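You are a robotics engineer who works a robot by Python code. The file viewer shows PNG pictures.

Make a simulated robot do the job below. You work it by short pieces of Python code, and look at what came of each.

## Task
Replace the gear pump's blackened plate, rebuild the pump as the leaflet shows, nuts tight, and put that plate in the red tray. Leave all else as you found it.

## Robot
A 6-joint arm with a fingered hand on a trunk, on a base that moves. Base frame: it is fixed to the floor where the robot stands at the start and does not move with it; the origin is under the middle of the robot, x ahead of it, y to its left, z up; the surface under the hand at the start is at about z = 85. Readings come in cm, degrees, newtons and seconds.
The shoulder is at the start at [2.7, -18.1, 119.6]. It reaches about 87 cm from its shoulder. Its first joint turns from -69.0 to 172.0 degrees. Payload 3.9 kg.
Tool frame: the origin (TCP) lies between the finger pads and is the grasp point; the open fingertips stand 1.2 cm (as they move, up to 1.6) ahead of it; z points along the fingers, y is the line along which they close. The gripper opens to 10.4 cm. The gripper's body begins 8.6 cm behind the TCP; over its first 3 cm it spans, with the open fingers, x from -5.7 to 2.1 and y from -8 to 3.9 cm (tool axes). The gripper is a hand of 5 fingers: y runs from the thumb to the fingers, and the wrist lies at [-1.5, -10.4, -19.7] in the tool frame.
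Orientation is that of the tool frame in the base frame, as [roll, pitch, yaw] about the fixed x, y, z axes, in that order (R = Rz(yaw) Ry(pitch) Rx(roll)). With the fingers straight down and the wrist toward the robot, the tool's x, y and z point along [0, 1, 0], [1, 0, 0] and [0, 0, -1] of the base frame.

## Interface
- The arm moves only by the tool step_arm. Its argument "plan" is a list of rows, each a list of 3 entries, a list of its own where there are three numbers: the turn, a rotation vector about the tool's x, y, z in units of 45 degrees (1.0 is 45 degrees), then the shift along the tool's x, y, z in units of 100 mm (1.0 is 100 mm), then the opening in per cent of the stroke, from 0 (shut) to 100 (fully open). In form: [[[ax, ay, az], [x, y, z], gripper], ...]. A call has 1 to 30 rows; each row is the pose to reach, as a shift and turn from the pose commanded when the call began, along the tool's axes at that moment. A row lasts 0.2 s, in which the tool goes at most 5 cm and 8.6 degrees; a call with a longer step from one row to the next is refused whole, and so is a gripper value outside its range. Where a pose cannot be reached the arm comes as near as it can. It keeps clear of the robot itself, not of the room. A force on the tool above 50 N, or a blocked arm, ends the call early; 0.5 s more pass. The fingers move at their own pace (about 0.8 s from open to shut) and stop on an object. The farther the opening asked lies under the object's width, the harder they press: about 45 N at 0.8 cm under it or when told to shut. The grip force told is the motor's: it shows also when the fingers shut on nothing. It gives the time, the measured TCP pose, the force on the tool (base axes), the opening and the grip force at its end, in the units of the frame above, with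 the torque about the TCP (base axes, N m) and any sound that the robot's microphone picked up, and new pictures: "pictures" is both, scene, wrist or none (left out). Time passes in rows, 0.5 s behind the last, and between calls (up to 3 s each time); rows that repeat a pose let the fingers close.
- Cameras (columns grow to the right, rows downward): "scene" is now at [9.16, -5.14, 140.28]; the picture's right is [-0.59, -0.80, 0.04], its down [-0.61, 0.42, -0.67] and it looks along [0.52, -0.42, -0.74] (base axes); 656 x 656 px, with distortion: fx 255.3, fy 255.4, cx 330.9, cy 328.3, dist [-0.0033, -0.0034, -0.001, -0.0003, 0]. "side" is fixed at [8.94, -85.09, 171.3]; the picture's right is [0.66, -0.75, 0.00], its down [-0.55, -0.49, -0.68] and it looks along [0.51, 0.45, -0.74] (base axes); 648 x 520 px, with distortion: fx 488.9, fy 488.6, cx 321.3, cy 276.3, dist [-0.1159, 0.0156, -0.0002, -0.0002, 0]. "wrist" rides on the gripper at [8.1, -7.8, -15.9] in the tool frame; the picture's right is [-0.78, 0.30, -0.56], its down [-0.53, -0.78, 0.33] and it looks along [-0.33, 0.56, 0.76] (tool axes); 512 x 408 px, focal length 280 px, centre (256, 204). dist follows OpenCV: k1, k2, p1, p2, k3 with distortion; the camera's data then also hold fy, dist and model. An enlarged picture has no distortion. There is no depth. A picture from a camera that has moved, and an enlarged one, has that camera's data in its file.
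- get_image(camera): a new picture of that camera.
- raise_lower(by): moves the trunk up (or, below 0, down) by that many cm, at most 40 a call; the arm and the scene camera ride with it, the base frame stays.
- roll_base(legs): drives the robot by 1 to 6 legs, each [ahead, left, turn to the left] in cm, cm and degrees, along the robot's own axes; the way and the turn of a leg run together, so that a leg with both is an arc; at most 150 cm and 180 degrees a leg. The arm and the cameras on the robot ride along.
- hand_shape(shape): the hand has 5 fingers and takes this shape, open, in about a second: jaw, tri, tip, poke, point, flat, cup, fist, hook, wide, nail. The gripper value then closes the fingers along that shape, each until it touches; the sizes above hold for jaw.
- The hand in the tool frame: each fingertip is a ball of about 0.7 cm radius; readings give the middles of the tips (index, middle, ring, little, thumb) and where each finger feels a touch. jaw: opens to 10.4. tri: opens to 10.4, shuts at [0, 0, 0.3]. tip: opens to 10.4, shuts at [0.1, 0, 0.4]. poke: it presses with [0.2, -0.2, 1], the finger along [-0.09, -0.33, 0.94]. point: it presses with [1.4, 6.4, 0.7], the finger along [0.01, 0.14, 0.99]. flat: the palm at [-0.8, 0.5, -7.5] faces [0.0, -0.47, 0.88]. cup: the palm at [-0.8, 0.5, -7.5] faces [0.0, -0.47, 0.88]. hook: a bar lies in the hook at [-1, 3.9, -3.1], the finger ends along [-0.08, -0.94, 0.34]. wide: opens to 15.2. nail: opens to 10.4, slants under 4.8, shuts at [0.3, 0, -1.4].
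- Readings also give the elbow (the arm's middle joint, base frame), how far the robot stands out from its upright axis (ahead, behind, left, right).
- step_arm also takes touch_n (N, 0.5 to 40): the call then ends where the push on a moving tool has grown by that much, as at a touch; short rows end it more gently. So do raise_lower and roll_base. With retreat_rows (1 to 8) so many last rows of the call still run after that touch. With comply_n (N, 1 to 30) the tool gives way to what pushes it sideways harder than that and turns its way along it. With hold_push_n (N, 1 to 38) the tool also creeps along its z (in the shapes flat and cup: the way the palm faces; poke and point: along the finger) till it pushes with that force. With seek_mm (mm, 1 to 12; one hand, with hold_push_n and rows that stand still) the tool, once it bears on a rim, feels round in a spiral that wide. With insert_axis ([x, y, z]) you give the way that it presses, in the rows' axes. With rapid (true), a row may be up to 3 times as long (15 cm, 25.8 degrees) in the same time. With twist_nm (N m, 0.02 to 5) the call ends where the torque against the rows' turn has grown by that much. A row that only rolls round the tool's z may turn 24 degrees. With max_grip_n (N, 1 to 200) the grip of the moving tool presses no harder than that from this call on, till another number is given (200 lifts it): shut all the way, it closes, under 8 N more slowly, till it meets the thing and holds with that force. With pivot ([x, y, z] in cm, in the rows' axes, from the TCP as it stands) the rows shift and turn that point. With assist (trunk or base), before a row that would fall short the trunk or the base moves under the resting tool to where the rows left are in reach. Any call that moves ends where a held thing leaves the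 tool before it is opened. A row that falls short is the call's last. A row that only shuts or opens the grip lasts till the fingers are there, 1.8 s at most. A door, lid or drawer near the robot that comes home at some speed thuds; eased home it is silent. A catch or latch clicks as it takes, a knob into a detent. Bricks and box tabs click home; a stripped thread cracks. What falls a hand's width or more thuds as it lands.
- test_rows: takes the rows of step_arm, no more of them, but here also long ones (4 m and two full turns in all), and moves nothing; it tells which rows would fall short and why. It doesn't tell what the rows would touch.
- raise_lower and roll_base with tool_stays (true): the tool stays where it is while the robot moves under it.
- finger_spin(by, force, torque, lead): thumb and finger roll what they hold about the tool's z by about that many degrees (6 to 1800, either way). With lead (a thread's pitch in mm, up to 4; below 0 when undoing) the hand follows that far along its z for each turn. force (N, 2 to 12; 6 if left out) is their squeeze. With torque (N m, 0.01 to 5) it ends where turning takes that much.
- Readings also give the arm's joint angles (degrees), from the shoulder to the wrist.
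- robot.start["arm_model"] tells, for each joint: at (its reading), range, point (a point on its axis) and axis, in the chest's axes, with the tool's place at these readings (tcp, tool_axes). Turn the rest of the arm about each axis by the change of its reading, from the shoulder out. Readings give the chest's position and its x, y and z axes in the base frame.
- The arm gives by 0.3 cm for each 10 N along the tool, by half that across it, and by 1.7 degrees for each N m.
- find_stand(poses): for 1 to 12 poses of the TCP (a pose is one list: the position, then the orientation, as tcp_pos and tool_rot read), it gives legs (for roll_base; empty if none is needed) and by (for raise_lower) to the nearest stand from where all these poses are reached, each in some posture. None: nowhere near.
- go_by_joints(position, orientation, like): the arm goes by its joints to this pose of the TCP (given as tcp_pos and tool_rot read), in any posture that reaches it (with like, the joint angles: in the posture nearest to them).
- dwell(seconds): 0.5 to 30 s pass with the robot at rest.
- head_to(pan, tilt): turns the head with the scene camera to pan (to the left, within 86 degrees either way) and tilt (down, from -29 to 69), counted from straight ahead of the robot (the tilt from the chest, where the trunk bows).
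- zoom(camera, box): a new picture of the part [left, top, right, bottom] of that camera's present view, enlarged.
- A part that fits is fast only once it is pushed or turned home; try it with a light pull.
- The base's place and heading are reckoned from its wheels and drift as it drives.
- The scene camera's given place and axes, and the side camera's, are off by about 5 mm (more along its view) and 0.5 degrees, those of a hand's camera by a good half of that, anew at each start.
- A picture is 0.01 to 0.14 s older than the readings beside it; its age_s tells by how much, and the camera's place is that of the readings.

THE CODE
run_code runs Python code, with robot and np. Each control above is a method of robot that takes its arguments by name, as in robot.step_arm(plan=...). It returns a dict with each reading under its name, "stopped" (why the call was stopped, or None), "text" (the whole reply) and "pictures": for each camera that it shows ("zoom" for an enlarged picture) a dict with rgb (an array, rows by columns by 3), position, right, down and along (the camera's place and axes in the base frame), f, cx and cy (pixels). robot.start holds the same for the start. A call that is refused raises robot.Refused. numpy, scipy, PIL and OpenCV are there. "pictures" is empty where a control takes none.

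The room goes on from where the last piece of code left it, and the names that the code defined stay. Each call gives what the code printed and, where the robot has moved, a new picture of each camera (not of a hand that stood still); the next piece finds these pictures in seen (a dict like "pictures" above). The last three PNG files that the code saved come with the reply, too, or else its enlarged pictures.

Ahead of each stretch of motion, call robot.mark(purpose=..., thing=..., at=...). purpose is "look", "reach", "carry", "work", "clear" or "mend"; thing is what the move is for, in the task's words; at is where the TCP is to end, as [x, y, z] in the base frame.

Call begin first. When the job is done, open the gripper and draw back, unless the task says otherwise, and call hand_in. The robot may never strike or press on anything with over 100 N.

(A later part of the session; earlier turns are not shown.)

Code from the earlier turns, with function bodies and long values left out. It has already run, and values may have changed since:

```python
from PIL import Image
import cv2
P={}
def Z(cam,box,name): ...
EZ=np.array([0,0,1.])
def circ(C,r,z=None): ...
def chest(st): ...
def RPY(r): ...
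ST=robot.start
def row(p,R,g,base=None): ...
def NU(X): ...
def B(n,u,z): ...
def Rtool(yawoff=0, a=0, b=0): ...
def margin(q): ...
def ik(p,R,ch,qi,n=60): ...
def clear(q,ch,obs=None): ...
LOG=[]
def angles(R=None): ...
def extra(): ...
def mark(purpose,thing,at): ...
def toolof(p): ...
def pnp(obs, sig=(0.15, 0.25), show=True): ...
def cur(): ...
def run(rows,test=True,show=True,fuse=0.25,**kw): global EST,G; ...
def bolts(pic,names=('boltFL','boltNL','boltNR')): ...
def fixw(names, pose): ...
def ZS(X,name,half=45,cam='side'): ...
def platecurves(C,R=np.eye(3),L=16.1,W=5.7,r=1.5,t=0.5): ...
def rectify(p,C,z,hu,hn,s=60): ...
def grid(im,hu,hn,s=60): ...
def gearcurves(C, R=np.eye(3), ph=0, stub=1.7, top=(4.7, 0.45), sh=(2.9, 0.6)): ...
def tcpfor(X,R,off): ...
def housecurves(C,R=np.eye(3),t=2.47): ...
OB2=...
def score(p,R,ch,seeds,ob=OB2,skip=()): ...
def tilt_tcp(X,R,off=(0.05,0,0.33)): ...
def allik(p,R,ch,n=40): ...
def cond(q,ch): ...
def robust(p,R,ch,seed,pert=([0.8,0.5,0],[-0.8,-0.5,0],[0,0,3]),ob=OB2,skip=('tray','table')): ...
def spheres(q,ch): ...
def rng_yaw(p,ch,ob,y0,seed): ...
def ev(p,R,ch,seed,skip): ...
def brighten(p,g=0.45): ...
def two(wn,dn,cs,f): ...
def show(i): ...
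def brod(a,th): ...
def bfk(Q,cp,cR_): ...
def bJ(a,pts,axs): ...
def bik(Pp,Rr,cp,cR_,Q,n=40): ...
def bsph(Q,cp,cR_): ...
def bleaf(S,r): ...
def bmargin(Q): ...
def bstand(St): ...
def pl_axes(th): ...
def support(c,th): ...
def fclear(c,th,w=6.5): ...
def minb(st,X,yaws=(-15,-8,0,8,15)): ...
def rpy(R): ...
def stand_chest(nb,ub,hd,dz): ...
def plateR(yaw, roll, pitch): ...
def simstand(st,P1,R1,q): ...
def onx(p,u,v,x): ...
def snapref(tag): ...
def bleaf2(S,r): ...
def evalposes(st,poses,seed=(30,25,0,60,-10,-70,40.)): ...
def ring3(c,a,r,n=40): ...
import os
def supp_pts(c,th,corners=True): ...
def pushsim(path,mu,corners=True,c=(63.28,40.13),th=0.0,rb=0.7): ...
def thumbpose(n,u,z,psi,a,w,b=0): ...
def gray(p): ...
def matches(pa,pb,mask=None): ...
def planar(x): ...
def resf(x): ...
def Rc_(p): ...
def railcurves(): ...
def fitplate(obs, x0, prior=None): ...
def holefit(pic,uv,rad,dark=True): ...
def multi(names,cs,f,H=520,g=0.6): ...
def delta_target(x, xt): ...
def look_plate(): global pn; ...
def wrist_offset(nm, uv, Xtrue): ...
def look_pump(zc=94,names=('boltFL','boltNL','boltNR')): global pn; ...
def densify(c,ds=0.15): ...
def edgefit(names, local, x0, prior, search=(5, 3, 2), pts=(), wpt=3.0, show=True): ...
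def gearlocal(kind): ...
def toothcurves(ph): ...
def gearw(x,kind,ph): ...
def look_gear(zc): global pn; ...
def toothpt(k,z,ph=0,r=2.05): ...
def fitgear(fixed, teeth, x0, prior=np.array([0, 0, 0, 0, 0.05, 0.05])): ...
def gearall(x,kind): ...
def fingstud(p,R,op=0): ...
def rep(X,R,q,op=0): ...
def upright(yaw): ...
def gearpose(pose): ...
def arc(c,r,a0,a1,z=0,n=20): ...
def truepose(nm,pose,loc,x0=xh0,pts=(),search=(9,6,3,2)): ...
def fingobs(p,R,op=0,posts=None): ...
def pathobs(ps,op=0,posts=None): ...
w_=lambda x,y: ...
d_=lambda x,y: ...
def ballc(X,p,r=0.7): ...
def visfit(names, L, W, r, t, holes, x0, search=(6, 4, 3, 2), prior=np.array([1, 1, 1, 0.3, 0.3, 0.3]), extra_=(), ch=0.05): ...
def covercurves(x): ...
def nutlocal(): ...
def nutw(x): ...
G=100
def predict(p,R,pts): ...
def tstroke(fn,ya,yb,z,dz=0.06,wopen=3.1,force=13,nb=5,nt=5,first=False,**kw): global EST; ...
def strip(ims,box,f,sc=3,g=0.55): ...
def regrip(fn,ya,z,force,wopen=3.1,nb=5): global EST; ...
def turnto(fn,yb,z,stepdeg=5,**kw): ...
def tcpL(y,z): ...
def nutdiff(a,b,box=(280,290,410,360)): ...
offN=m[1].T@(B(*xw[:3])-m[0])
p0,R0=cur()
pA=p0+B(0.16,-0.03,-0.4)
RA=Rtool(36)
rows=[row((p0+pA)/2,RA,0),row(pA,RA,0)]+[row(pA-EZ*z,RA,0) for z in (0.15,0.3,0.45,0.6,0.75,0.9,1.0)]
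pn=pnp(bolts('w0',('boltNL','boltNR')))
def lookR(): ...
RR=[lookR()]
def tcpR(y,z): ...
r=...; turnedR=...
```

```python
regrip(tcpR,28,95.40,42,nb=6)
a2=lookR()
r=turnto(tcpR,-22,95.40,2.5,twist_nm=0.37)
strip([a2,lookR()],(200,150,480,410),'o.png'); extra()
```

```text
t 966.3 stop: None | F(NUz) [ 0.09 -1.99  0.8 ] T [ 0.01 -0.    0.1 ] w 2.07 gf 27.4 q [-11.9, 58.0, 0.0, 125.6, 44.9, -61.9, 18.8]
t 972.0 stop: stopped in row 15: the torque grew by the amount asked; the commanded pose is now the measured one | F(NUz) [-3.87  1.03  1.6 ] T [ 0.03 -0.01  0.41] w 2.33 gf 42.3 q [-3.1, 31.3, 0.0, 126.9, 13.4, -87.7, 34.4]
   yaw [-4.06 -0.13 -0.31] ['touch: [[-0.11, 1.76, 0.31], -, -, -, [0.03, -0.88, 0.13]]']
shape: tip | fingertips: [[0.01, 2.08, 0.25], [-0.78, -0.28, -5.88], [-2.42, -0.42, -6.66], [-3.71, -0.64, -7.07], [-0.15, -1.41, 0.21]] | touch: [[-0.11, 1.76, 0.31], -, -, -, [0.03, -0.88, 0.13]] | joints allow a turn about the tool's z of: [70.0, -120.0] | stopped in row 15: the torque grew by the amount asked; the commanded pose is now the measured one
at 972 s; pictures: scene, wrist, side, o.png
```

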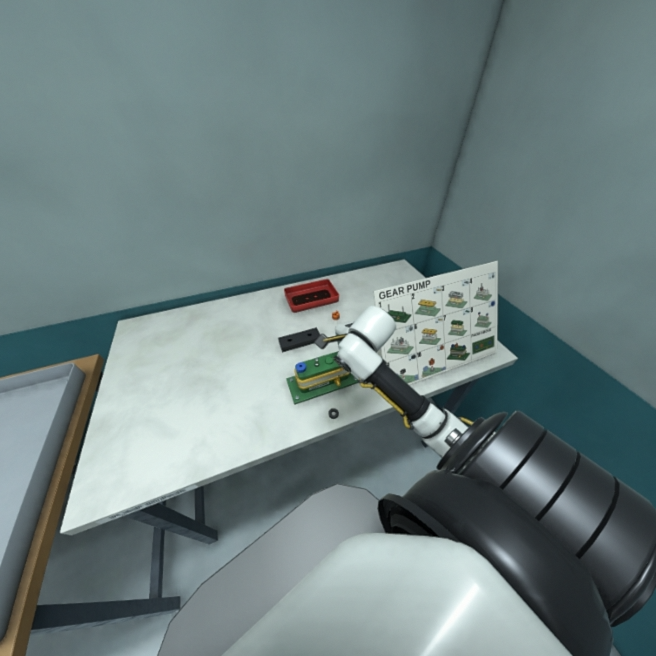

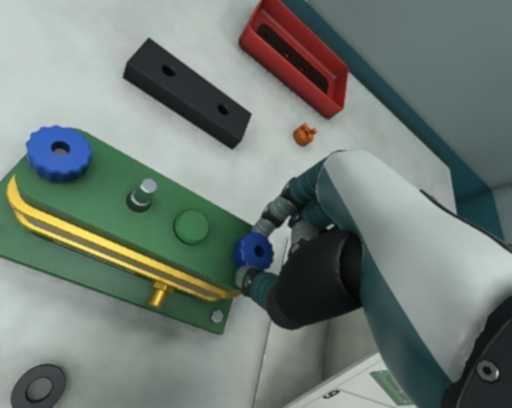

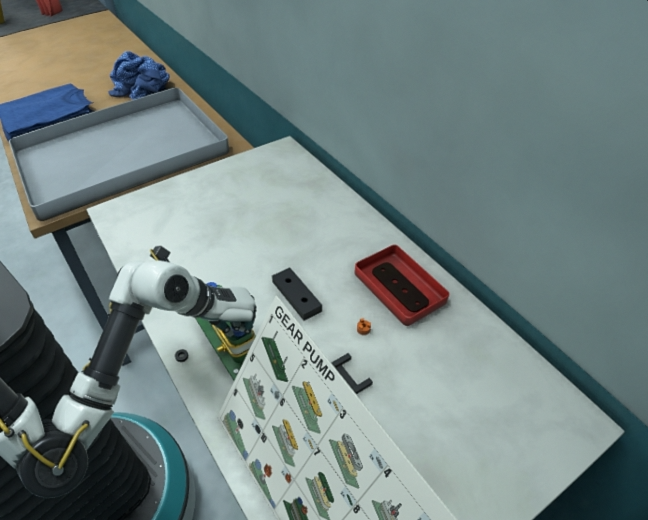

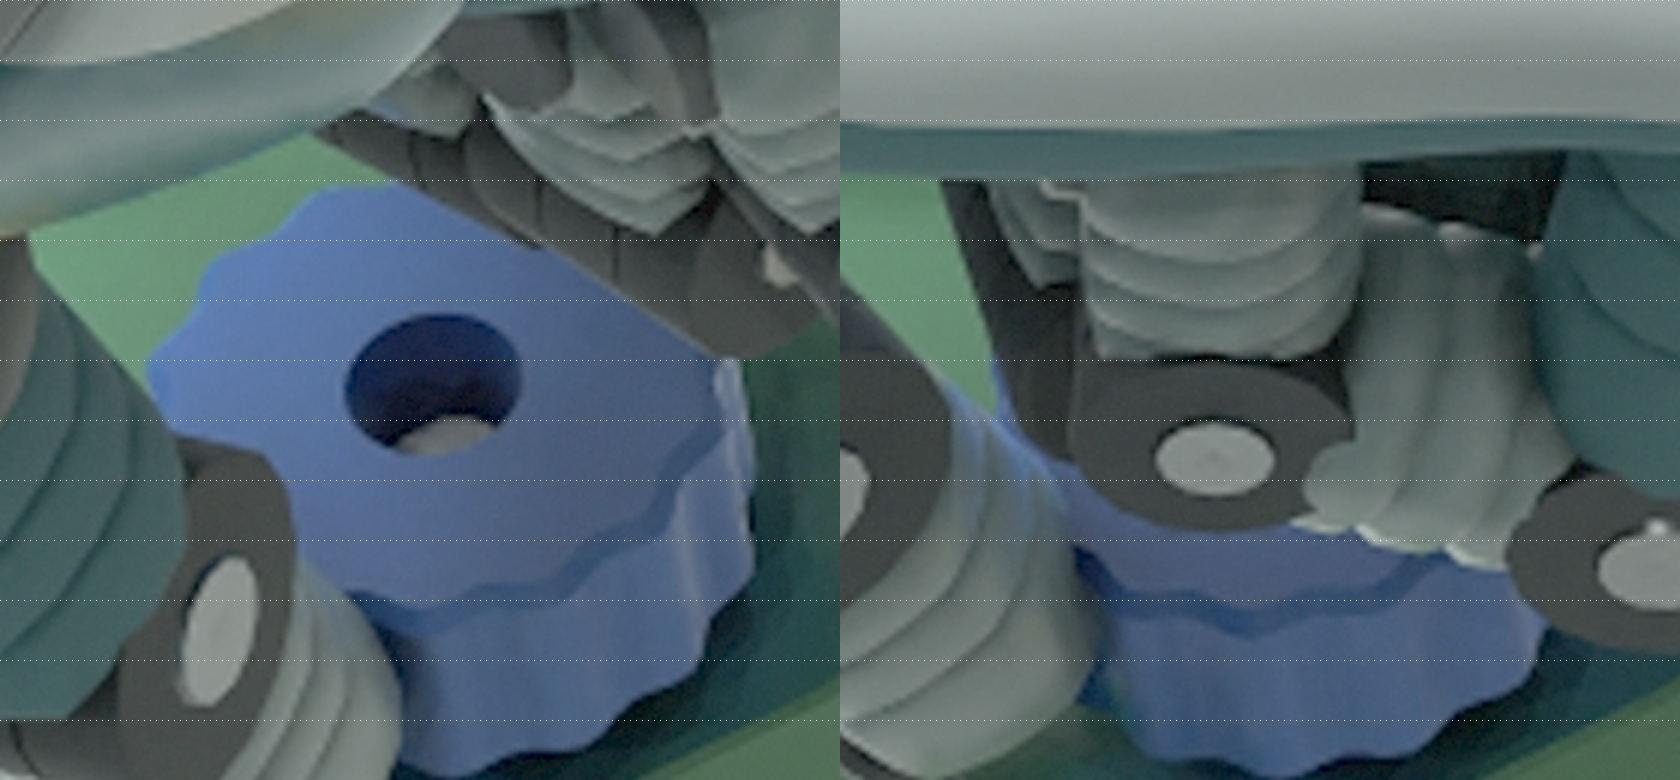

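```python
for l in LOG:
    if l['t']<69:
        t=[x for x in l['text'].split('\n') if not x.startswith(('t:','tcp_pos','tool_rot','ft_force','torque:','grip_width','grip_force','joint','elbow','trunk travel','stands out','chest','head pan','robot x','shape','fingertips','mean force'))]
        p=NU(l['tcp_pos']); f=l.get('fingertips')
        print(l['t'],l.get('shape'),p,np.round(angles(RPY(l['tool_rot']))),'w',l['grip_width'],'gf',l['grip_force'],'Fz',l['ft_force'][2],f[0],f[1],f[4],' '.join(t)[:200])
ZS(B(37.37,16.74,85.8),'d1',14); ZS(B(37.37,16.74,85.8),'s1',10,'scene')
def ringlocal(): return [circ([0,0,0],0.68),circ([0,0,0],1.38),circ([0,0,-0.8],1.4)]
def ringw(x): return [B(*x[:3])+c@plateR(*x[3:]).T for c in ringlocal()]
multi(['d1','s1'],ringw(np.array([37.37,16.74,85.86,0,0,0])),'o.png',H=600)
```

```text
0.9 tip [ 60.09 -11.54 125.65] [15. -0. -0.] w 10.31 gf 0.1 Fz 0.1 [0.04, 5.85, 0.29] [-0.88, -0.39, -4.18] [0.01, -5.86, 0.22] 
2.8 tip [ 60.12 -11.64 135.5 ] [15. -0. -0.] w 10.41 gf 0.2 Fz -0.3 [0.02, 5.8, 0.21] [-0.86, -0.32, -4.66] [0.01, -5.95, 0.2] 
8.0 tip [ 48.03  16.35 102.83] [ 0. -0.  0.] w 5.36 gf 0.0 Fz 0.2 [0.07, 3.44, 0.39] [-0.86, -0.32, -4.66] [0.04, -3.54, 0.3] 
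9.9 tip [48.22 16.08 96.38] [ 0. -0.  0.] w 4.41 gf 0.0 Fz 0.0 [0.02, 2.87, 0.44] [-0.86, -0.32, -4.66] [0.0, -3.01, 0.34] 
11.7 tip [48.2  16.08 96.38] [-0.  0. -0.] w 2.4 gf 24.8 Fz 0.6 [0.06, 2.17, 0.43] [-0.87, -0.45, -4.8] [0.0, -1.5, 0.32] touch: [[-0.03, 1.75, 0.38], -, -, -, [0.06, -1.21, 0.29]]
13.5 tip [48.   16.06 98.18] [ 0. -0.  0.] w 0.0 gf 6.3 Fz 0.0 [0.29, 0.18, 0.29] [-0.88, -0.37, -4.91] [-0.67, 0.28, 0.0] stopped in row 5: the held thing left the tool; the commanded pose is now the measured one
16.6 tip [48.16 15.77 96.06] [ 0. -0.  0.] w 4.27 gf 0.1 Fz -0.6 [-0.01, 2.89, 0.42] [-0.93, -0.35, -4.63] [0.01, -2.99, 0.39] 
17.8 tip [48.28 16.   96.41] [ 0. -0.  0.] w 2.57 gf 0.3 Fz -0.6 [0.15, 2.4, 0.46] [-0.93, -0.35, -4.63] [-0.02, -1.86, 0.32] touch: [-, -, -, -, [0.0, -1.23, 0.33]]
19.2 tip [47.9  16.08 96.54] [ 0. -0. -0.] w 2.44 gf 44.9 Fz -0.6 [0.02, 2.21, 0.23] [-0.78, -0.35, -5.72] [0.07, -0.8, 0.03] touch: [[-0.01, 2.2, 0.2], -, -, -, [0.09, -0.69, 0.11]]
21.0 tip [48.14 15.99 99.43] [ 0. -1.  0.] w 1.85 gf 14.8 Fz -0.9 [-0.04, 1.91, 0.37] [-0.83, -0.25, -5.95] [0.05, -1.27, 0.31] touch: [[0.0, 1.93, 0.4], -, -, -, [0.1, -1.09, 0.27]]
25.7 tip [73.25 32.   87.44] [-10.  -0.   0.] w 1.82 gf 14.2 Fz -0.8 [-0.04, 1.91, 0.37] [-0.83, -0.25, -5.95] [0.25, -1.29, 0.32] touch: [[0.0, 1.9, 0.45], -, -, -, [0.2, -1.13, 0.36]]
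27.8 tip [73.21 32.02 86.67] [-10.  -0.   0.] w 1.85 gf 13.6 Fz 1.7 [-0.04, 1.91, 0.37] [-0.83, -0.25, -5.95] [0.15, -1.3, 0.24] touch: [[0.02, 1.83, 0.41], -, -, -, [0.07, -1.11, 0.24]] stopped in row 8: the force on the tool changed by as much as was asked; the commanded pose now lies on the row's line, as far along as the to
30.3 tip [73.33 31.87 89.12] [-10.  -0.   0.] w 4.29 gf 0.0 Fz 0.4 [-0.02, 2.85, 0.43] [-0.84, -0.34, -4.71] [-0.03, -2.91, 0.33] 
35.0 tip [48.38 15.95 95.53] [-0.  0. -0.] w 3.88 gf 0.1 Fz -0.1 [0.02, 2.62, 0.36] [-0.91, -0.43, -4.73] [-0.02, -2.71, 0.33] 
37.0 tip [48.35 16.03 95.67] [ 0. -0.  0.] w 1.32 gf 7.0 Fz 5.5 [0.16, 0.88, 0.28] [-0.76, -0.39, -5.41] [0.09, -1.08, 0.24] touch: [[0.13, 0.91, 1.05], -, -, -, [-0.13, -1.29, 1.02]]
38.3 tip [48.24 16.   95.84] [ 0. -0.  0.] w 5.92 gf 0.1 Fz 0.1 [0.02, 3.7, 0.39] [-0.91, -0.38, -4.74] [0.01, -3.8, 0.32] 
39.2 nail [48.25 15.99 95.86] [ 0. -0.  0.] w 9.65 gf 0.1 Fz 0.0 [0.0, 5.82, 0.14] [-0.91, -0.38, -4.74] [0.03, -5.96, 0.21] 
40.3 nail [48.25 15.99 95.86] [ 0. -0.  0.] w 5.48 gf 0.0 Fz -0.6 [0.09, 3.0, -1.23] [-0.91, -0.38, -4.74] [0.12, -3.72, -0.43] 
41.8 nail [48.11 16.19 94.42] [-0. -0.  0.] w 3.74 gf 0.1 Fz 0.7 [0.22, 2.64, -1.39] [-0.91, -0.38, -4.74] [0.11, -2.75, -1.56] 
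43.9 nail [48.3  16.11 93.47] [-0.  0. -0.] w 3.73 gf 0.1 Fz 1.2 [0.22, 2.64, -1.39] [-0.91, -0.38, -4.74] [0.11, -2.75, -1.56] stopped in row 8: the force on the tool changed by as much as was asked; the commanded pose now lies on the row's line, as far along as the tool got
46.0 nail [48.25 16.27 93.48] [-0.  0. -0.] w 2.08 gf 4.8 Fz 0.3 [0.24, 1.73, -1.48] [-0.92, -0.34, -5.64] [0.27, -1.78, -1.48] touch: [[0.08, 1.36, -0.79], -, -, -, [0.13, -1.32, -0.9]]
47.5 nail [48.23 16.17 94.57] [-0.  0. -0.] w 0.92 gf 0.1 Fz 2.8 [0.26, 1.11, -1.33] [-0.87, -0.26, -4.74] [0.24, -1.17, -1.49] stopped in row 4: the held thing left the tool; the commanded pose is now the measured one
48.7 nail [48.4  16.27 94.03] [-0. -5.  0.] w 3.38 gf 0.1 Fz -0.6 [0.19, 2.38, -1.32] [-0.87, -0.26, -4.74] [0.23, -2.55, -1.48] 
50.8 nail [48.24 16.07 93.36] [-0. -5. -0.] w 3.39 gf 0.2 Fz 1.9 [0.19, 2.38, -1.32] [-0.87, -0.26, -4.74] [0.23, -2.55, -1.48] touch: [[0.53, 1.95, -0.76], -, -, -, [-0.13, -2.43, -0.7]] stopped in row 8: the force on the tool changed by as much as was asked; the commanded pose now lies on the row's line, as far along as the 
52.8 nail [48.39 16.05 93.17] [-0. -5.  0.] w 2.28 gf 16.2 Fz 3.1 [0.29, 1.79, -1.39] [-0.86, -0.24, -5.87] [0.2, -2.0, -1.43] touch: [[0.17, 1.43, -1.02], -, -, -, [0.07, -1.44, -1.1]]
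53.6 nail [48.35 16.28 93.7 ] [-0. -5. -0.] w 1.64 gf 16.1 Fz 0.8 [0.33, 1.41, -1.53] [-0.9, -0.25, -5.9] [0.3, -1.57, -1.42] touch: [[0.39, 1.3, -1.3], -, -, -, [0.46, -1.3, -0.78]]
54.9 nail [48.55 16.19 94.61] [-0. -5. -0.] w 1.37 gf 2.9 Fz -0.3 [0.26, 1.47, -1.29] [-0.81, -0.31, -5.74] [0.19, -1.59, -1.32] touch: [[0.28, 1.38, -1.16], -, -, -, [0.38, -1.44, -0.68]]
56.3 nail [48.54 16.13 96.48] [-0. -5.  0.] w 0.5 gf 4.9 Fz 4.5 [0.39, 0.6, -1.6] [-0.85, -0.29, -5.78] [0.29, -0.86, -1.81] touch: [[0.18, 0.0, -1.06], -, -, -, [0.01, -0.3, -1.24]] stopped in row 5: the held thing left the tool; the commanded pose is now the measured one
58.1 nail [49.15 16.16 96.66] [-0. -5.  0.] w 0.0 gf 6.1 Fz 2.9 [0.36, 0.55, -1.35] [-0.85, -0.29, -5.78] [0.3, -0.6, -1.66] 
60.0 nail [49.76 16.14 96.48] [-0. -5. -0.] w 0.0 gf 5.8 Fz 2.6 [0.43, 0.41, -1.35] [-0.87, -0.24, -5.9] [0.3, -0.6, -1.66] stopped in row 7: the held thing left the tool; the commanded pose is now the measured one
61.4 nail [50.23 16.19 96.46] [-0. -5. -0.] w 0.0 gf 6.2 Fz 0.1 [0.43, 0.41, -1.35] [-0.87, -0.24, -5.9] [0.3, -0.6, -1.66] 
62.3 nail [50.26 16.16 96.43] [-0. -5.  0.] w 0.0 gf 5.9 Fz 4.5 [0.43, 0.41, -1.35] [-0.87, -0.24, -5.9] [0.3, -0.6, -1.66] touch: [-, -, -, -, [-0.11, -2.88, -1.27]]
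64.6 nail [50.55 16.08 96.15] [-0. -5. -0.] w 0.0 gf 6.4 Fz -0.3 [0.36, 0.27, -1.44] [-0.87, -0.24, -5.9] [0.12, -0.47, -1.67] 
65.7 nail [50.82 15.96 96.16] [-0. -5. -0.] w 0.0 gf 6.5 Fz 0.6 [0.36, 0.27, -1.44] [-0.87, -0.24, -5.9] [0.12, -0.47, -1.67] 
67.2 nail [51.1  15.62 96.1 ] [-0. -5. -0.] w 0.0 gf 5.7 Fz -0.2 [0.36, 0.27, -1.44] [-0.87, -0.24, -5.9] [0.12, -0.47, -1.67] 
68.7 nail [51.16 15.83 96.28] [-0. -5. -0.] w 1.12 gf 0.1 Fz -0.6 [0.3, 1.27, -1.32] [-0.91, -0.35, -4.67] [0.2, -1.44, -1.56]
at 972 s; pictures: o.png
```

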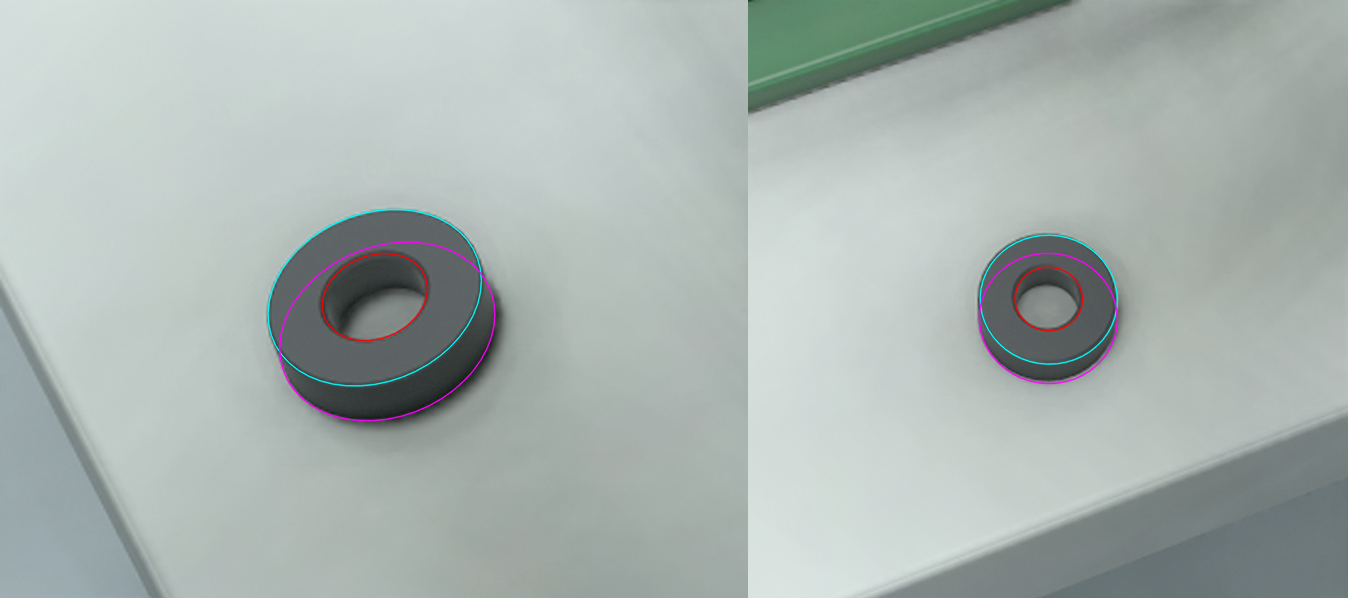

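```python
Z('scene',[385,352,425,392],'s2'); Z('scene',[413,343,453,383],'s3')
a=np.array(Image.open('s2.png')); b=np.array(Image.open('s3.png')); Image.fromarray(np.hstack([a,b])).save('o.png'); os.remove('s2.png'); os.remove('s3.png')
ZS(B(73.5,32.1,86),'d1',12); ZS(B(73.5,32.1,86),'s1',8,'scene'); multi(['d1','s1'],[],'o2.png',H=600)
print(list(P.keys()))
```

```text
['s1', 'd1', 'd2', 's2', 's3', 'd3', 'leaf', 'd4', 'arm1', 'arm2', 'arm3', 'bel1', 'bel2', 'w1', 'w2', 'w3', 'd5', 'w4', 'w5', 'd6', 'w6', 'd7', 'w7', 'w8', 'w9', 'w10', 'w11', 'd8', 'w12', 'd9', 'w13', 'w14', 'w15', 'd10', 'w16', 'w17', 'w18', 'd11', 'w19', 'w20', 'w21', 'd12', 'w22', 'w23', 'd13', 'w24', 'd14', 'w25', 'd15', 'w26', 'w27', 'd16', 'w28', 'w29', 'd17', 'w30', 'w31', 'd18', 'w32', 'd19', 'w33', 'd20', 'w34', 'w35', 'd21', 's4', 'w36', 'd36', 'w37', 'w38', 'd38', 'w39', 'w40', 'd40', 'w41', 'w42', 'd42', 'w43', 'w44', 'd44', 'w47', 'w46', 'd46', 'w49', 'w48', 'd48', 'w51', 'w50', 'd50', 'd52', 's52', 'w53', 'w54', 'w56', 'w55', 's57', 'w57', 'w58', 'w59', 'w60', 'w61', 's62', 'w63', 's63', 'w64', 's64', 'w65', 's65', 'w66', 's66', 'w67', 'd67', 'w68', 'w69', 'w70', 'w71', 'w72', 'w73', 'w74', 'w75', 'w76', 'w77', 'd77', 'w100', 'd100', 'w101', 'w102', 'w103', 'd103', 'd104', 'd105', 'w105', 'd106', 'w106', 'w107', 'w108', 'd108', 'w109', 'd109', 'w110', 'w111', 'd110', 'd111', 'w112', 'd112', 'w113', 'w114', 'd114', 's114', 'w115', 'd115', 'w116', 'w117', 'd117', 'w118', 'w119', 'd119', 'w120', 'd120', 'w121', 'w122', 'd122', 'w123', 'd123', 'w124', 'd124', 'w125', 'd125', 'w126', 'w127', 'd127', 's127', 'd128', 'w129', 'w130', 'w131', 'd131', 'w132', 'w133', 'd133', 'w134', 'd134', 's134', 'w135', 'w136', 'd136', 'd137', 'd138', 'w139', 'w140', 'w141', 'w142', 'w143', 'w144', 'd144', 'w145',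 'w146', 'w147', 'd148', 'w148', 'w149', 'w150', 'w151', 'd151', 'w152', 'w154', 'w153', 'w155', 'w156', 'd156', 'w157', 'w158', 'd158', 'w159', 'w160', 'd160', 'w161', 'd161', 'w162', 'd162', 'd163', 'w164', 'd164', 'w165', 'd165', 'w166', 'd166', 'w167', 'd167', 'w168', 'd168', 'w169', 'w170', 'd170', 's171', 'w171', 'w172', 'w173', 'w174', 'w175', 'w176', 'w177', 'd177', 'w178', 'd178', 'd179', 'd180', 'd181', 'd182', 'd183', 's184', 's185', 'd186', 's186', 'w187', 'd187', 'w188', 'w189', 'w190', 'd190', 'w191', 'w192', 'd192', 'w193', 'w194', 'w195', 'd195', 'w196', 'w197', 'w198', 'w199', 'd199', 'd_np', 's_np', 'w_a', 'd_a', 'd_t', 'd_c', 'd_ref', 'w_ref', 'd_b', 'w_b', 's_base', 'w_t', 'd_w', 's_w', 'w_f', 'w_g', 'd_h', 's_a', 'w_c', 's_b', 's_h', 'd_g', 's_g', 'w0']
at 972 s; pictures: o.png, o2.png
```

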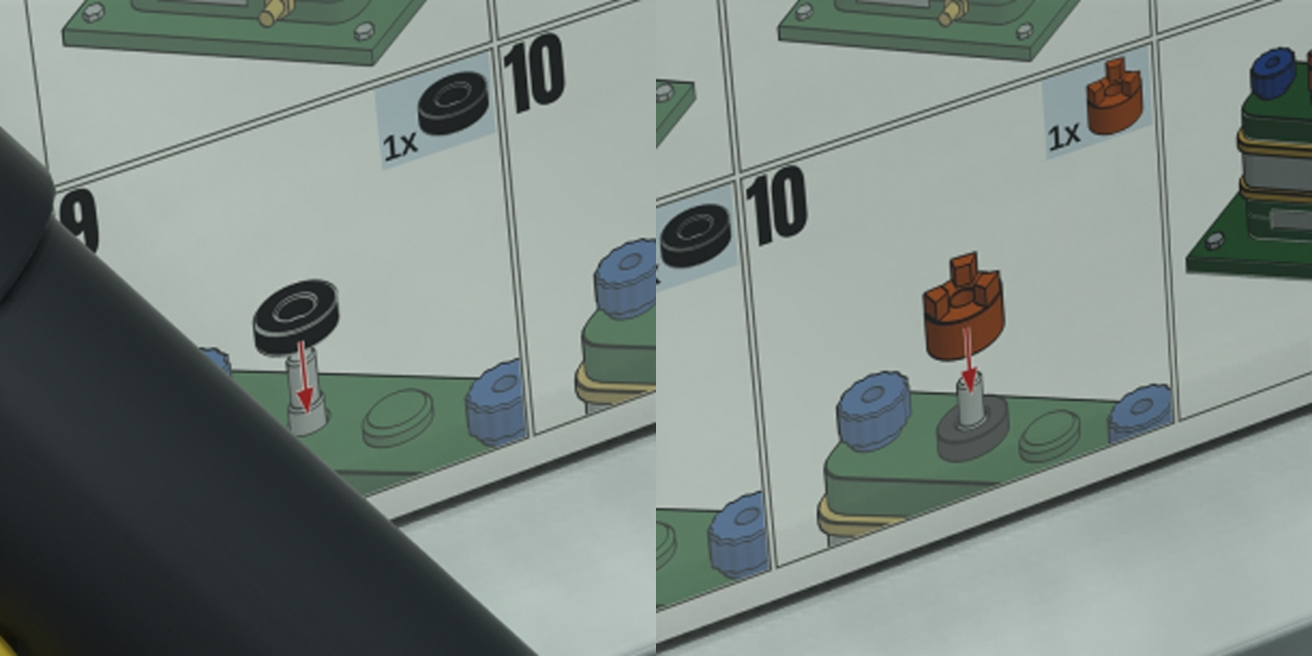

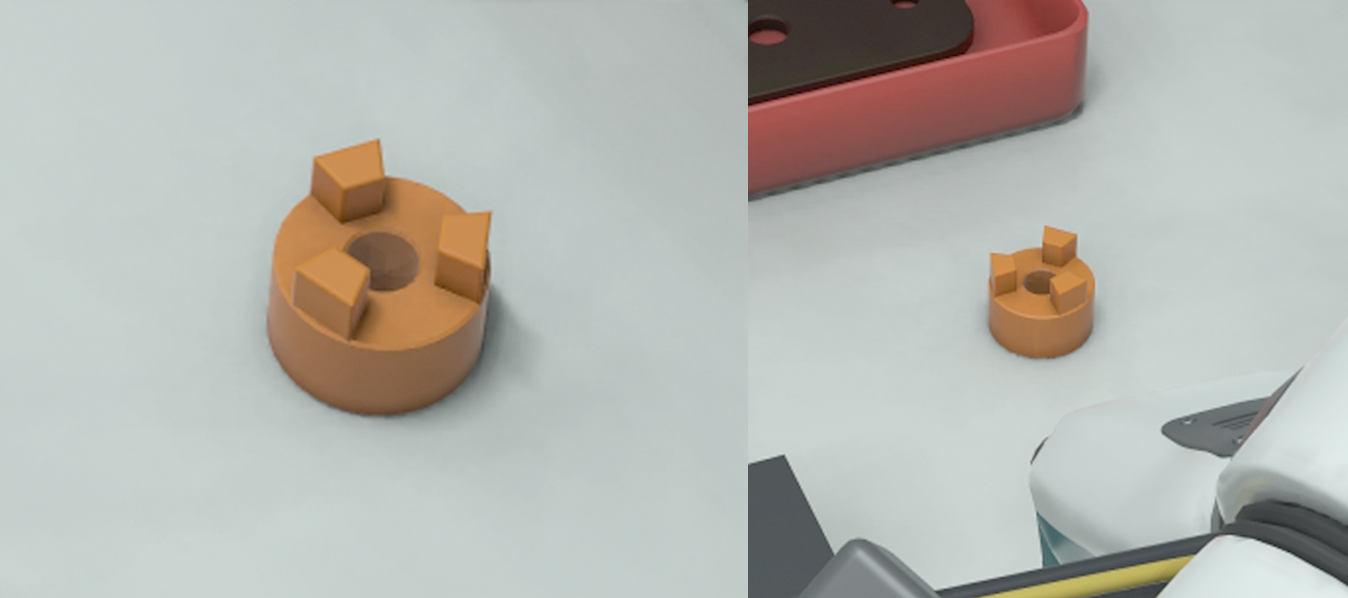

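```python
names=['w13','w14','w15','d10','w16','w17','w18','d11','w19','w20','w21','d12','w22','w23','d13','w24']
ims=[]
for n in names:
    im=(255*(P[n]['rgb']/255.)**0.6).astype(np.uint8); im=cv2.resize(im,(480,384)); cv2.putText(im,n,(5,20),0,0.7,(255,0,0),2); ims.append(im)
Image.fromarray(np.vstack([np.hstack(ims[i:i+4]) for i in range(0,16,4)])).save('o.png')
```

```text
at 972 s; pictures: o.png
```

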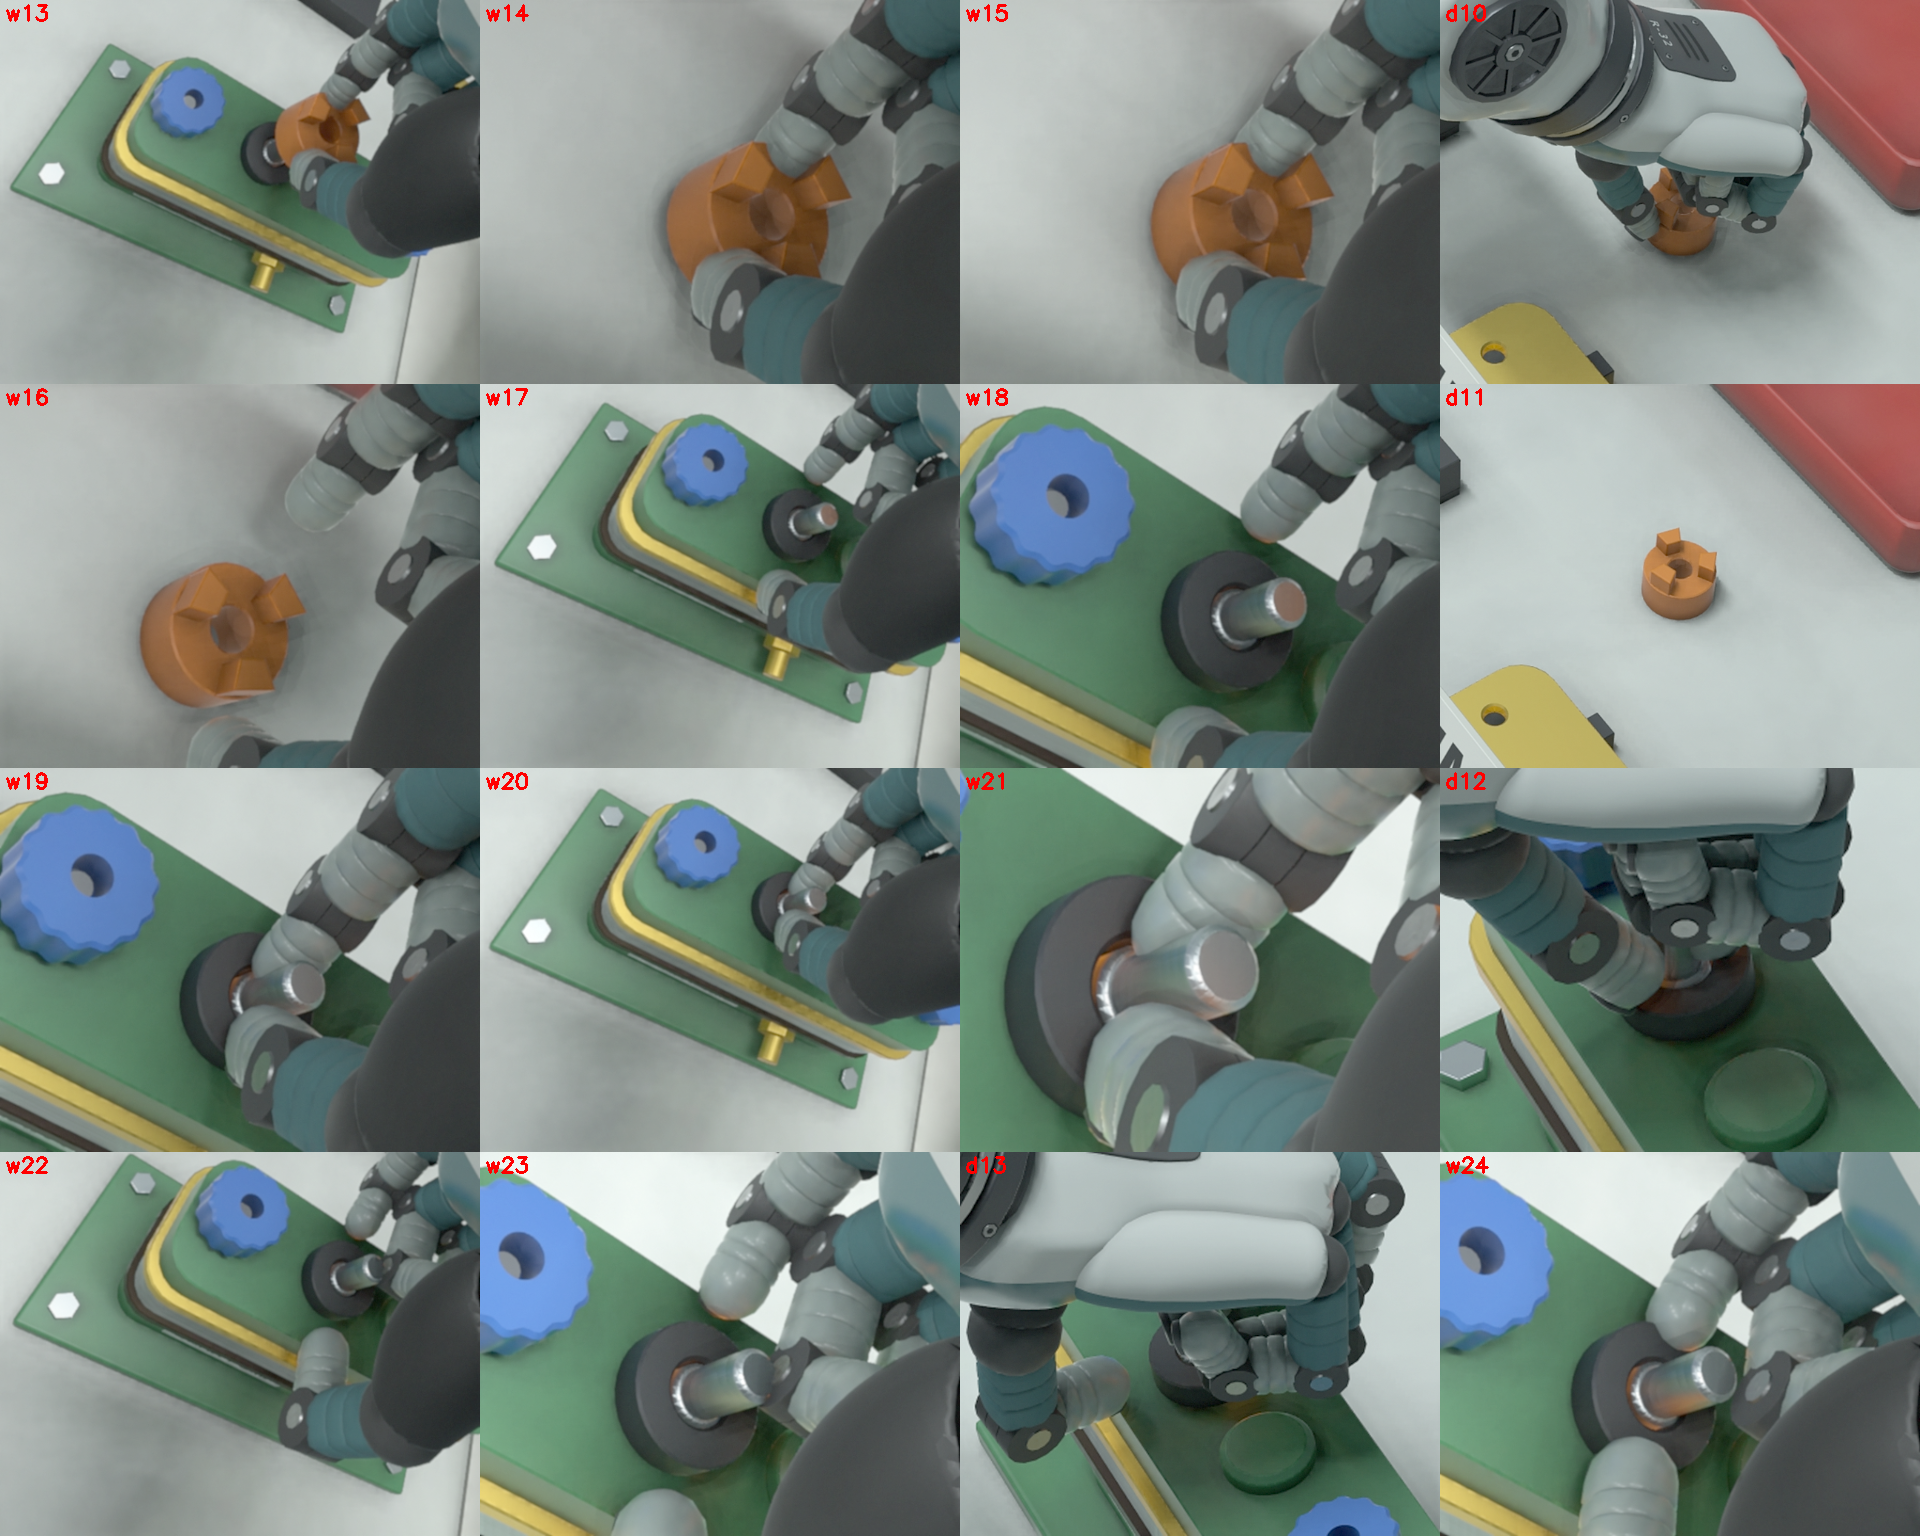

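```python
names=['d14','w25','d15','w26','w27','d16','w28','w29','d17','w30','w31','d18']
ims=[]
for n in names:
    im=(255*(P[n]['rgb']/255.)**0.6).astype(np.uint8); im=cv2.resize(im,(490,392)); cv2.putText(im,n+' '+str(NU(toolof(P[n])[0])) if n[0]=='w' else n,(5,20),0,0.7,(255,0,0),2); ims.append(im)
Image.fromarray(np.vstack([np.hstack(ims[i:i+4]) for i in range(0,12,4)])).save('o.png')
print(robot.start['text'][:1500])
```

```text
t: 0.0
tcp_pos: [61.07, -4.25, 125.6]
tool_rot: [-179.9, 0.0, 89.9]
ft_force: [0.5, 0.2, -0.1]
torque: [-0.03, -0.04, 0.0]
grip_width: 10.36
grip_force: 0.1
shape: jaw
fingertips: [[0.61, 5.84, 0.35], [-1.02, 5.88, 0.43], [-2.84, 5.85, -0.04], [-4.32, 5.7, -1.89], [0.01, -5.86, 0.22]]
joint angles: [88.5, -23.0, 0.0, 66.4, -17.0, -115.4, 10.0]
elbow: [33.33, -5.18, 119.94]
trunk travel left (down, up): [-30.2, 15.5]
robot x, y, heading: [-0.37, -0.15, -0.2]
stands out: [68.6, 28.4, 28.4, 28.4]
chest position: [-0.99, -0.15, 119.77]
chest axes: [[0.9978, 0.0001, -0.0669], [0.0, 1.0, 0.0009], [0.0669, -0.0009, 0.9978]]
head pan, tilt: [-36.5, 44.5]
at 972 s; pictures: o.png
```

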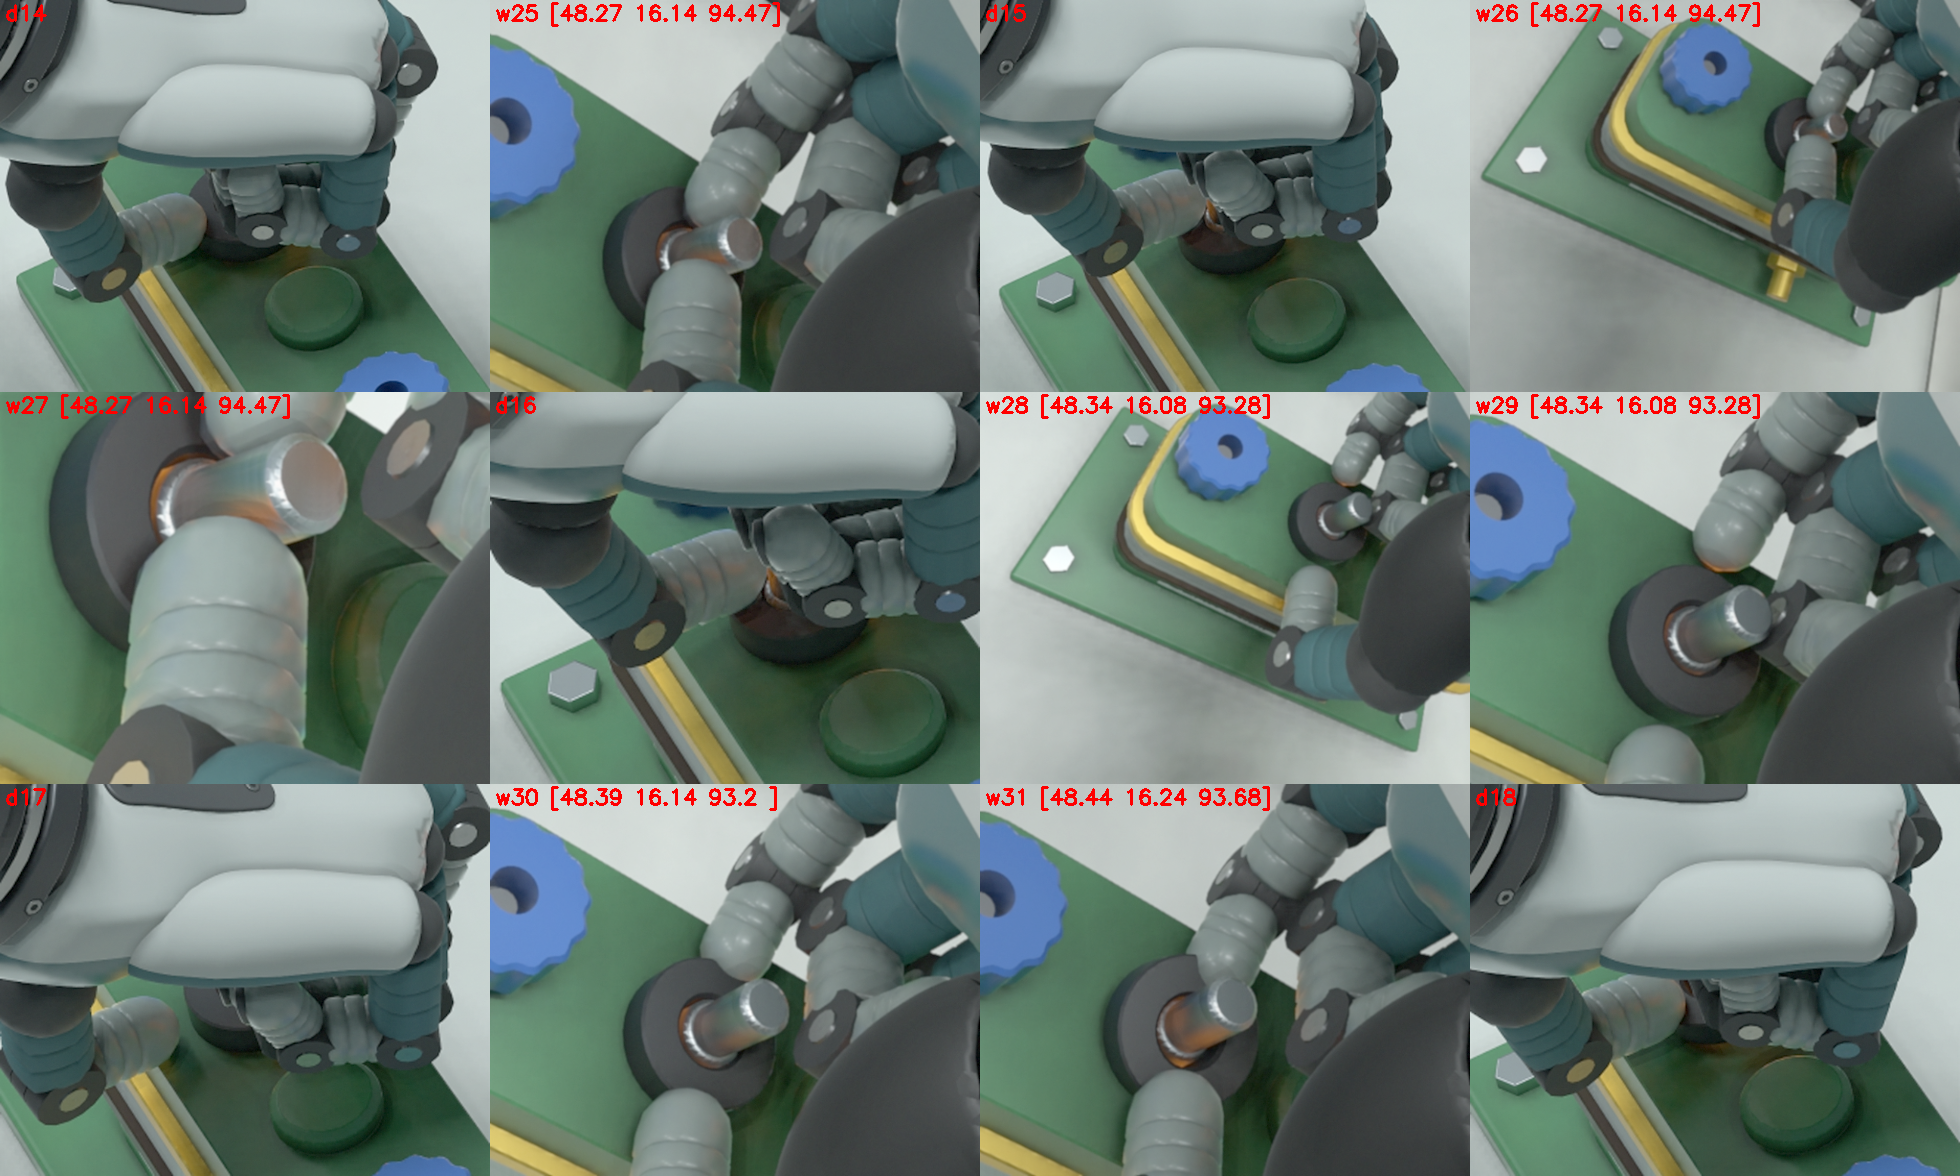

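```python
ch=chest(ST)
for yaw in (-20,0,15,30,45,60,75,90):
    R=Rtool(yaw); out=[]
    q=np.array(ST['joint angles'])
    for z in (96,90,84.3):
        p=B(37.37,16.74,z)-R@np.array([0.24,0,0]); q,e=ik(p,R,ch,q,200); cl=clear(q,ch,OB2)
        print(yaw,z,'e',round(e,2),np.round(q),'m',round(margin(q)),{kk:cl[kk] for kk in('leaf','col','table','stud')})
    rows=[row(B(46,20,100),Rtool(yaw),G),row(B(38,16.74,90),Rtool(yaw),G),row(B(37.37,16.74,84.3),Rtool(yaw),G)]
    print('   ',robot.test_rows(plan=rows)['text'].split('\n')[0][:230])
```

```text
-20 96 e 0.0 [ -6. -15.   0. 138. -32. -94.  16.] m 6 {'leaf': (11.6, 'palm'), 'col': (-6.0, 'elbow'), 'table': (14.8, 'palm'), 'stud': (8.6, 'palm')}
-20 90 e 0.0 [-14. -13.   0. 131. -29. -82.  23.] m 10 {'leaf': (10.6, 'palm'), 'col': (-6.0, 'elbow'), 'table': (8.8, 'palm'), 'stud': (5.3, 'palm')}
-20 84.3 e 0.0 [-18. -10.   0. 122. -28. -71.  30.] m 13 {'leaf': (9.9, 'palm'), 'col': (-6.0, 'elbow'), 'table': (3.1, 'palm'), 'stud': (1.2, 'palm')}
    would fall short: row 2, 3 (row 2: the arm would meet the robot's body; short by 8.5 cm and 0.0 degrees; the last pose is in reach with the trunk moved by -40.0 cm; with assist the robot looks for a place from which the rows are i
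0 96 e 0.0 [-10.  -1.   0. 143. -10. -96.  10.] m 1 {'leaf': (11.9, 'palm'), 'col': (-5.3, 'elbow'), 'table': (14.8, 'palm'), 'stud': (8.1, 'palm')}
0 90 e 0.0 [-17.  -1.   0. 135. -10. -82.  13.] m 9 {'leaf': (10.9, 'palm'), 'col': (-5.1, 'elbow'), 'table': (8.8, 'palm'), 'stud': (5.2, 'palm')}
0 84.3 e 0.0 [-21.  -1.   0. 127. -10. -70.  15.] m 17 {'leaf': (10.5, 'palm'), 'col': (-4.9, 'elbow'), 'table': (3.1, 'palm'), 'stud': (0.9, 'palm')}
    would fall short: row 2, 3 (row 2: the arm would meet the robot's body; short by 2.3 cm and 0.0 degrees; the last pose is in reach with the trunk moved by -40.0 cm; with assist the robot looks for a place from which the rows are i
15 96 e 0.57 [-14.  15.   0. 144.   9. -93.  12.] m 0 {'leaf': (12.2, 'palm'), 'col': (3.6, 'upper'), 'table': (14.4, 'palm'), 'stud': (7.4, 'palm')}
15 90 e 0.0 [-19.  11.   0. 137.   6. -80.   8.] m 7 {'leaf': (11.6, 'palm'), 'col': (1.9, 'elbow'), 'table': (8.8, 'palm'), 'stud': (4.9, 'palm')}
15 84.3 e 0.0 [-22.   9.   0. 128.   5. -69.   6.] m 16 {'leaf': (11.1, 'palm'), 'col': (0.4, 'elbow'), 'table': (3.1, 'palm'), 'stud': (0.7, 'palm')}
    every row is in reach
30 96 e 0.71 [-20.  37.   0. 144.  28. -80.  17.] m 0 {'leaf': (12.8, 'palm'), 'col': (9.2, 'cam'), 'table': (14.3, 'palm'), 'stud': (7.4, 'palm')}
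30 90 e 0.0 [-21.  25.   0. 137.  22. -75.   4.] m 7 {'leaf': (12.1, 'palm'), 'col': (7.4, 'upper'), 'table': (8.8, 'palm'), 'stud': (4.9, 'palm')}
30 84.3 e 0.0 [-23.  19.   0. 129.  20. -67.  -3.] m 15 {'leaf': (11.1, 'palm'), 'col': (5.0, 'upper'), 'table': (3.1, 'palm'), 'stud': (0.4, 'palm')}
    every row is in reach
45 96 e 0.0 [-26.  60.   0. 143.  42. -60.  16.] m 1 {'leaf': (13.7, 'palm'), 'col': (9.8, 'cam'), 'table': (14.8, 'palm'), 'stud': (7.6, 'palm')}
45 90 e 0.0 [-22.  38.   0. 136.  38. -68.  -3.] m 8 {'leaf': (11.8, 'palm'), 'col': (8.8, 'cam'), 'table': (8.8, 'palm'), 'stud': (4.5, 'palm')}
45 84.3 e 0.0 [-22.  28.   0. 128.  35. -66. -14.] m 16 {'leaf': (10.3, 'palm'), 'col': (8.1, 'upper'), 'table': (3.1, 'palm'), 'stud': (0.4, 'palm')}
    every row is in reach
60 96 e 0.01 [-30.  79.   0. 140.  55. -42.   7.] m 4 {'leaf': (13.0, 'palm'), 'col': (11.4, 'cam'), 'table': (14.8, 'palm'), 'stud': (7.4, 'palm')}
60 90 e 0.0 [-20.  46.   0. 133.  53. -65. -16.] m 11 {'leaf': (11.2, 'palm'), 'col': (10.6, 'cam'), 'table': (8.8, 'palm'), 'stud': (4.2, 'palm')}
60 84.3 e 0.0 [-19.  34.   0. 125.  49. -67. -28.] m 19 {'leaf': (9.4, 'wrist'), 'col': (10.0, 'upper'), 'table': (3.1, 'palm'), 'stud': (0.8, 'palm')}
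    every row is in reach
75 96 e 0.0 [-18.  69.   0. 136.  75. -57. -21.] m 8 {'leaf': (12.3, 'wrist'), 'col': (13.8, 'cam'), 'table': (14.8, 'palm'), 'stud': (7.6, 'palm')}
75 90 e 0.0 [-15.  48.   0. 130.  66. -70. -33.] m 14 {'leaf': (10.0, 'wrist'), 'col': (13.1, 'cam'), 'table': (8.8, 'palm'), 'stud': (4.6, 'palm')}
75 84.3 e 0.0 [-15.  36.   0. 122.  60. -73. -43.] m 22 {'leaf': (7.6, 'wrist'), 'col': (10.6, 'upper'), 'table': (3.1, 'palm'), 'stud': (1.0, 'palm')}
    every row is in reach
90 96 e 0.0 [ -8.  59.   0. 131.  84. -75. -40.] m 13 {'leaf': (10.7, 'wrist'), 'col': (16.3, 'upper'), 'table': (14.8, 'palm'), 'stud': (7.9, 'palm')}
90 90 e 0.0 [ -9.  45.   0. 125.  74. -81. -48.] m 19 {'leaf': (8.1, 'wrist'), 'col': (13.1, 'upper'), 'table': (8.8, 'palm'), 'stud': (4.7, 'palm')}
90 84.3 e 0.0 [ -9.  35.   0. 117.  67. -83. -57.] m 27 {'leaf': (5.7, 'wrist'), 'col': (10.2, 'upper'), 'table': (3.1, 'palm'), 'stud': (1.6, 'palm')}
    every row is in reach
at 972 s; pictures: scene, wrist, side
```

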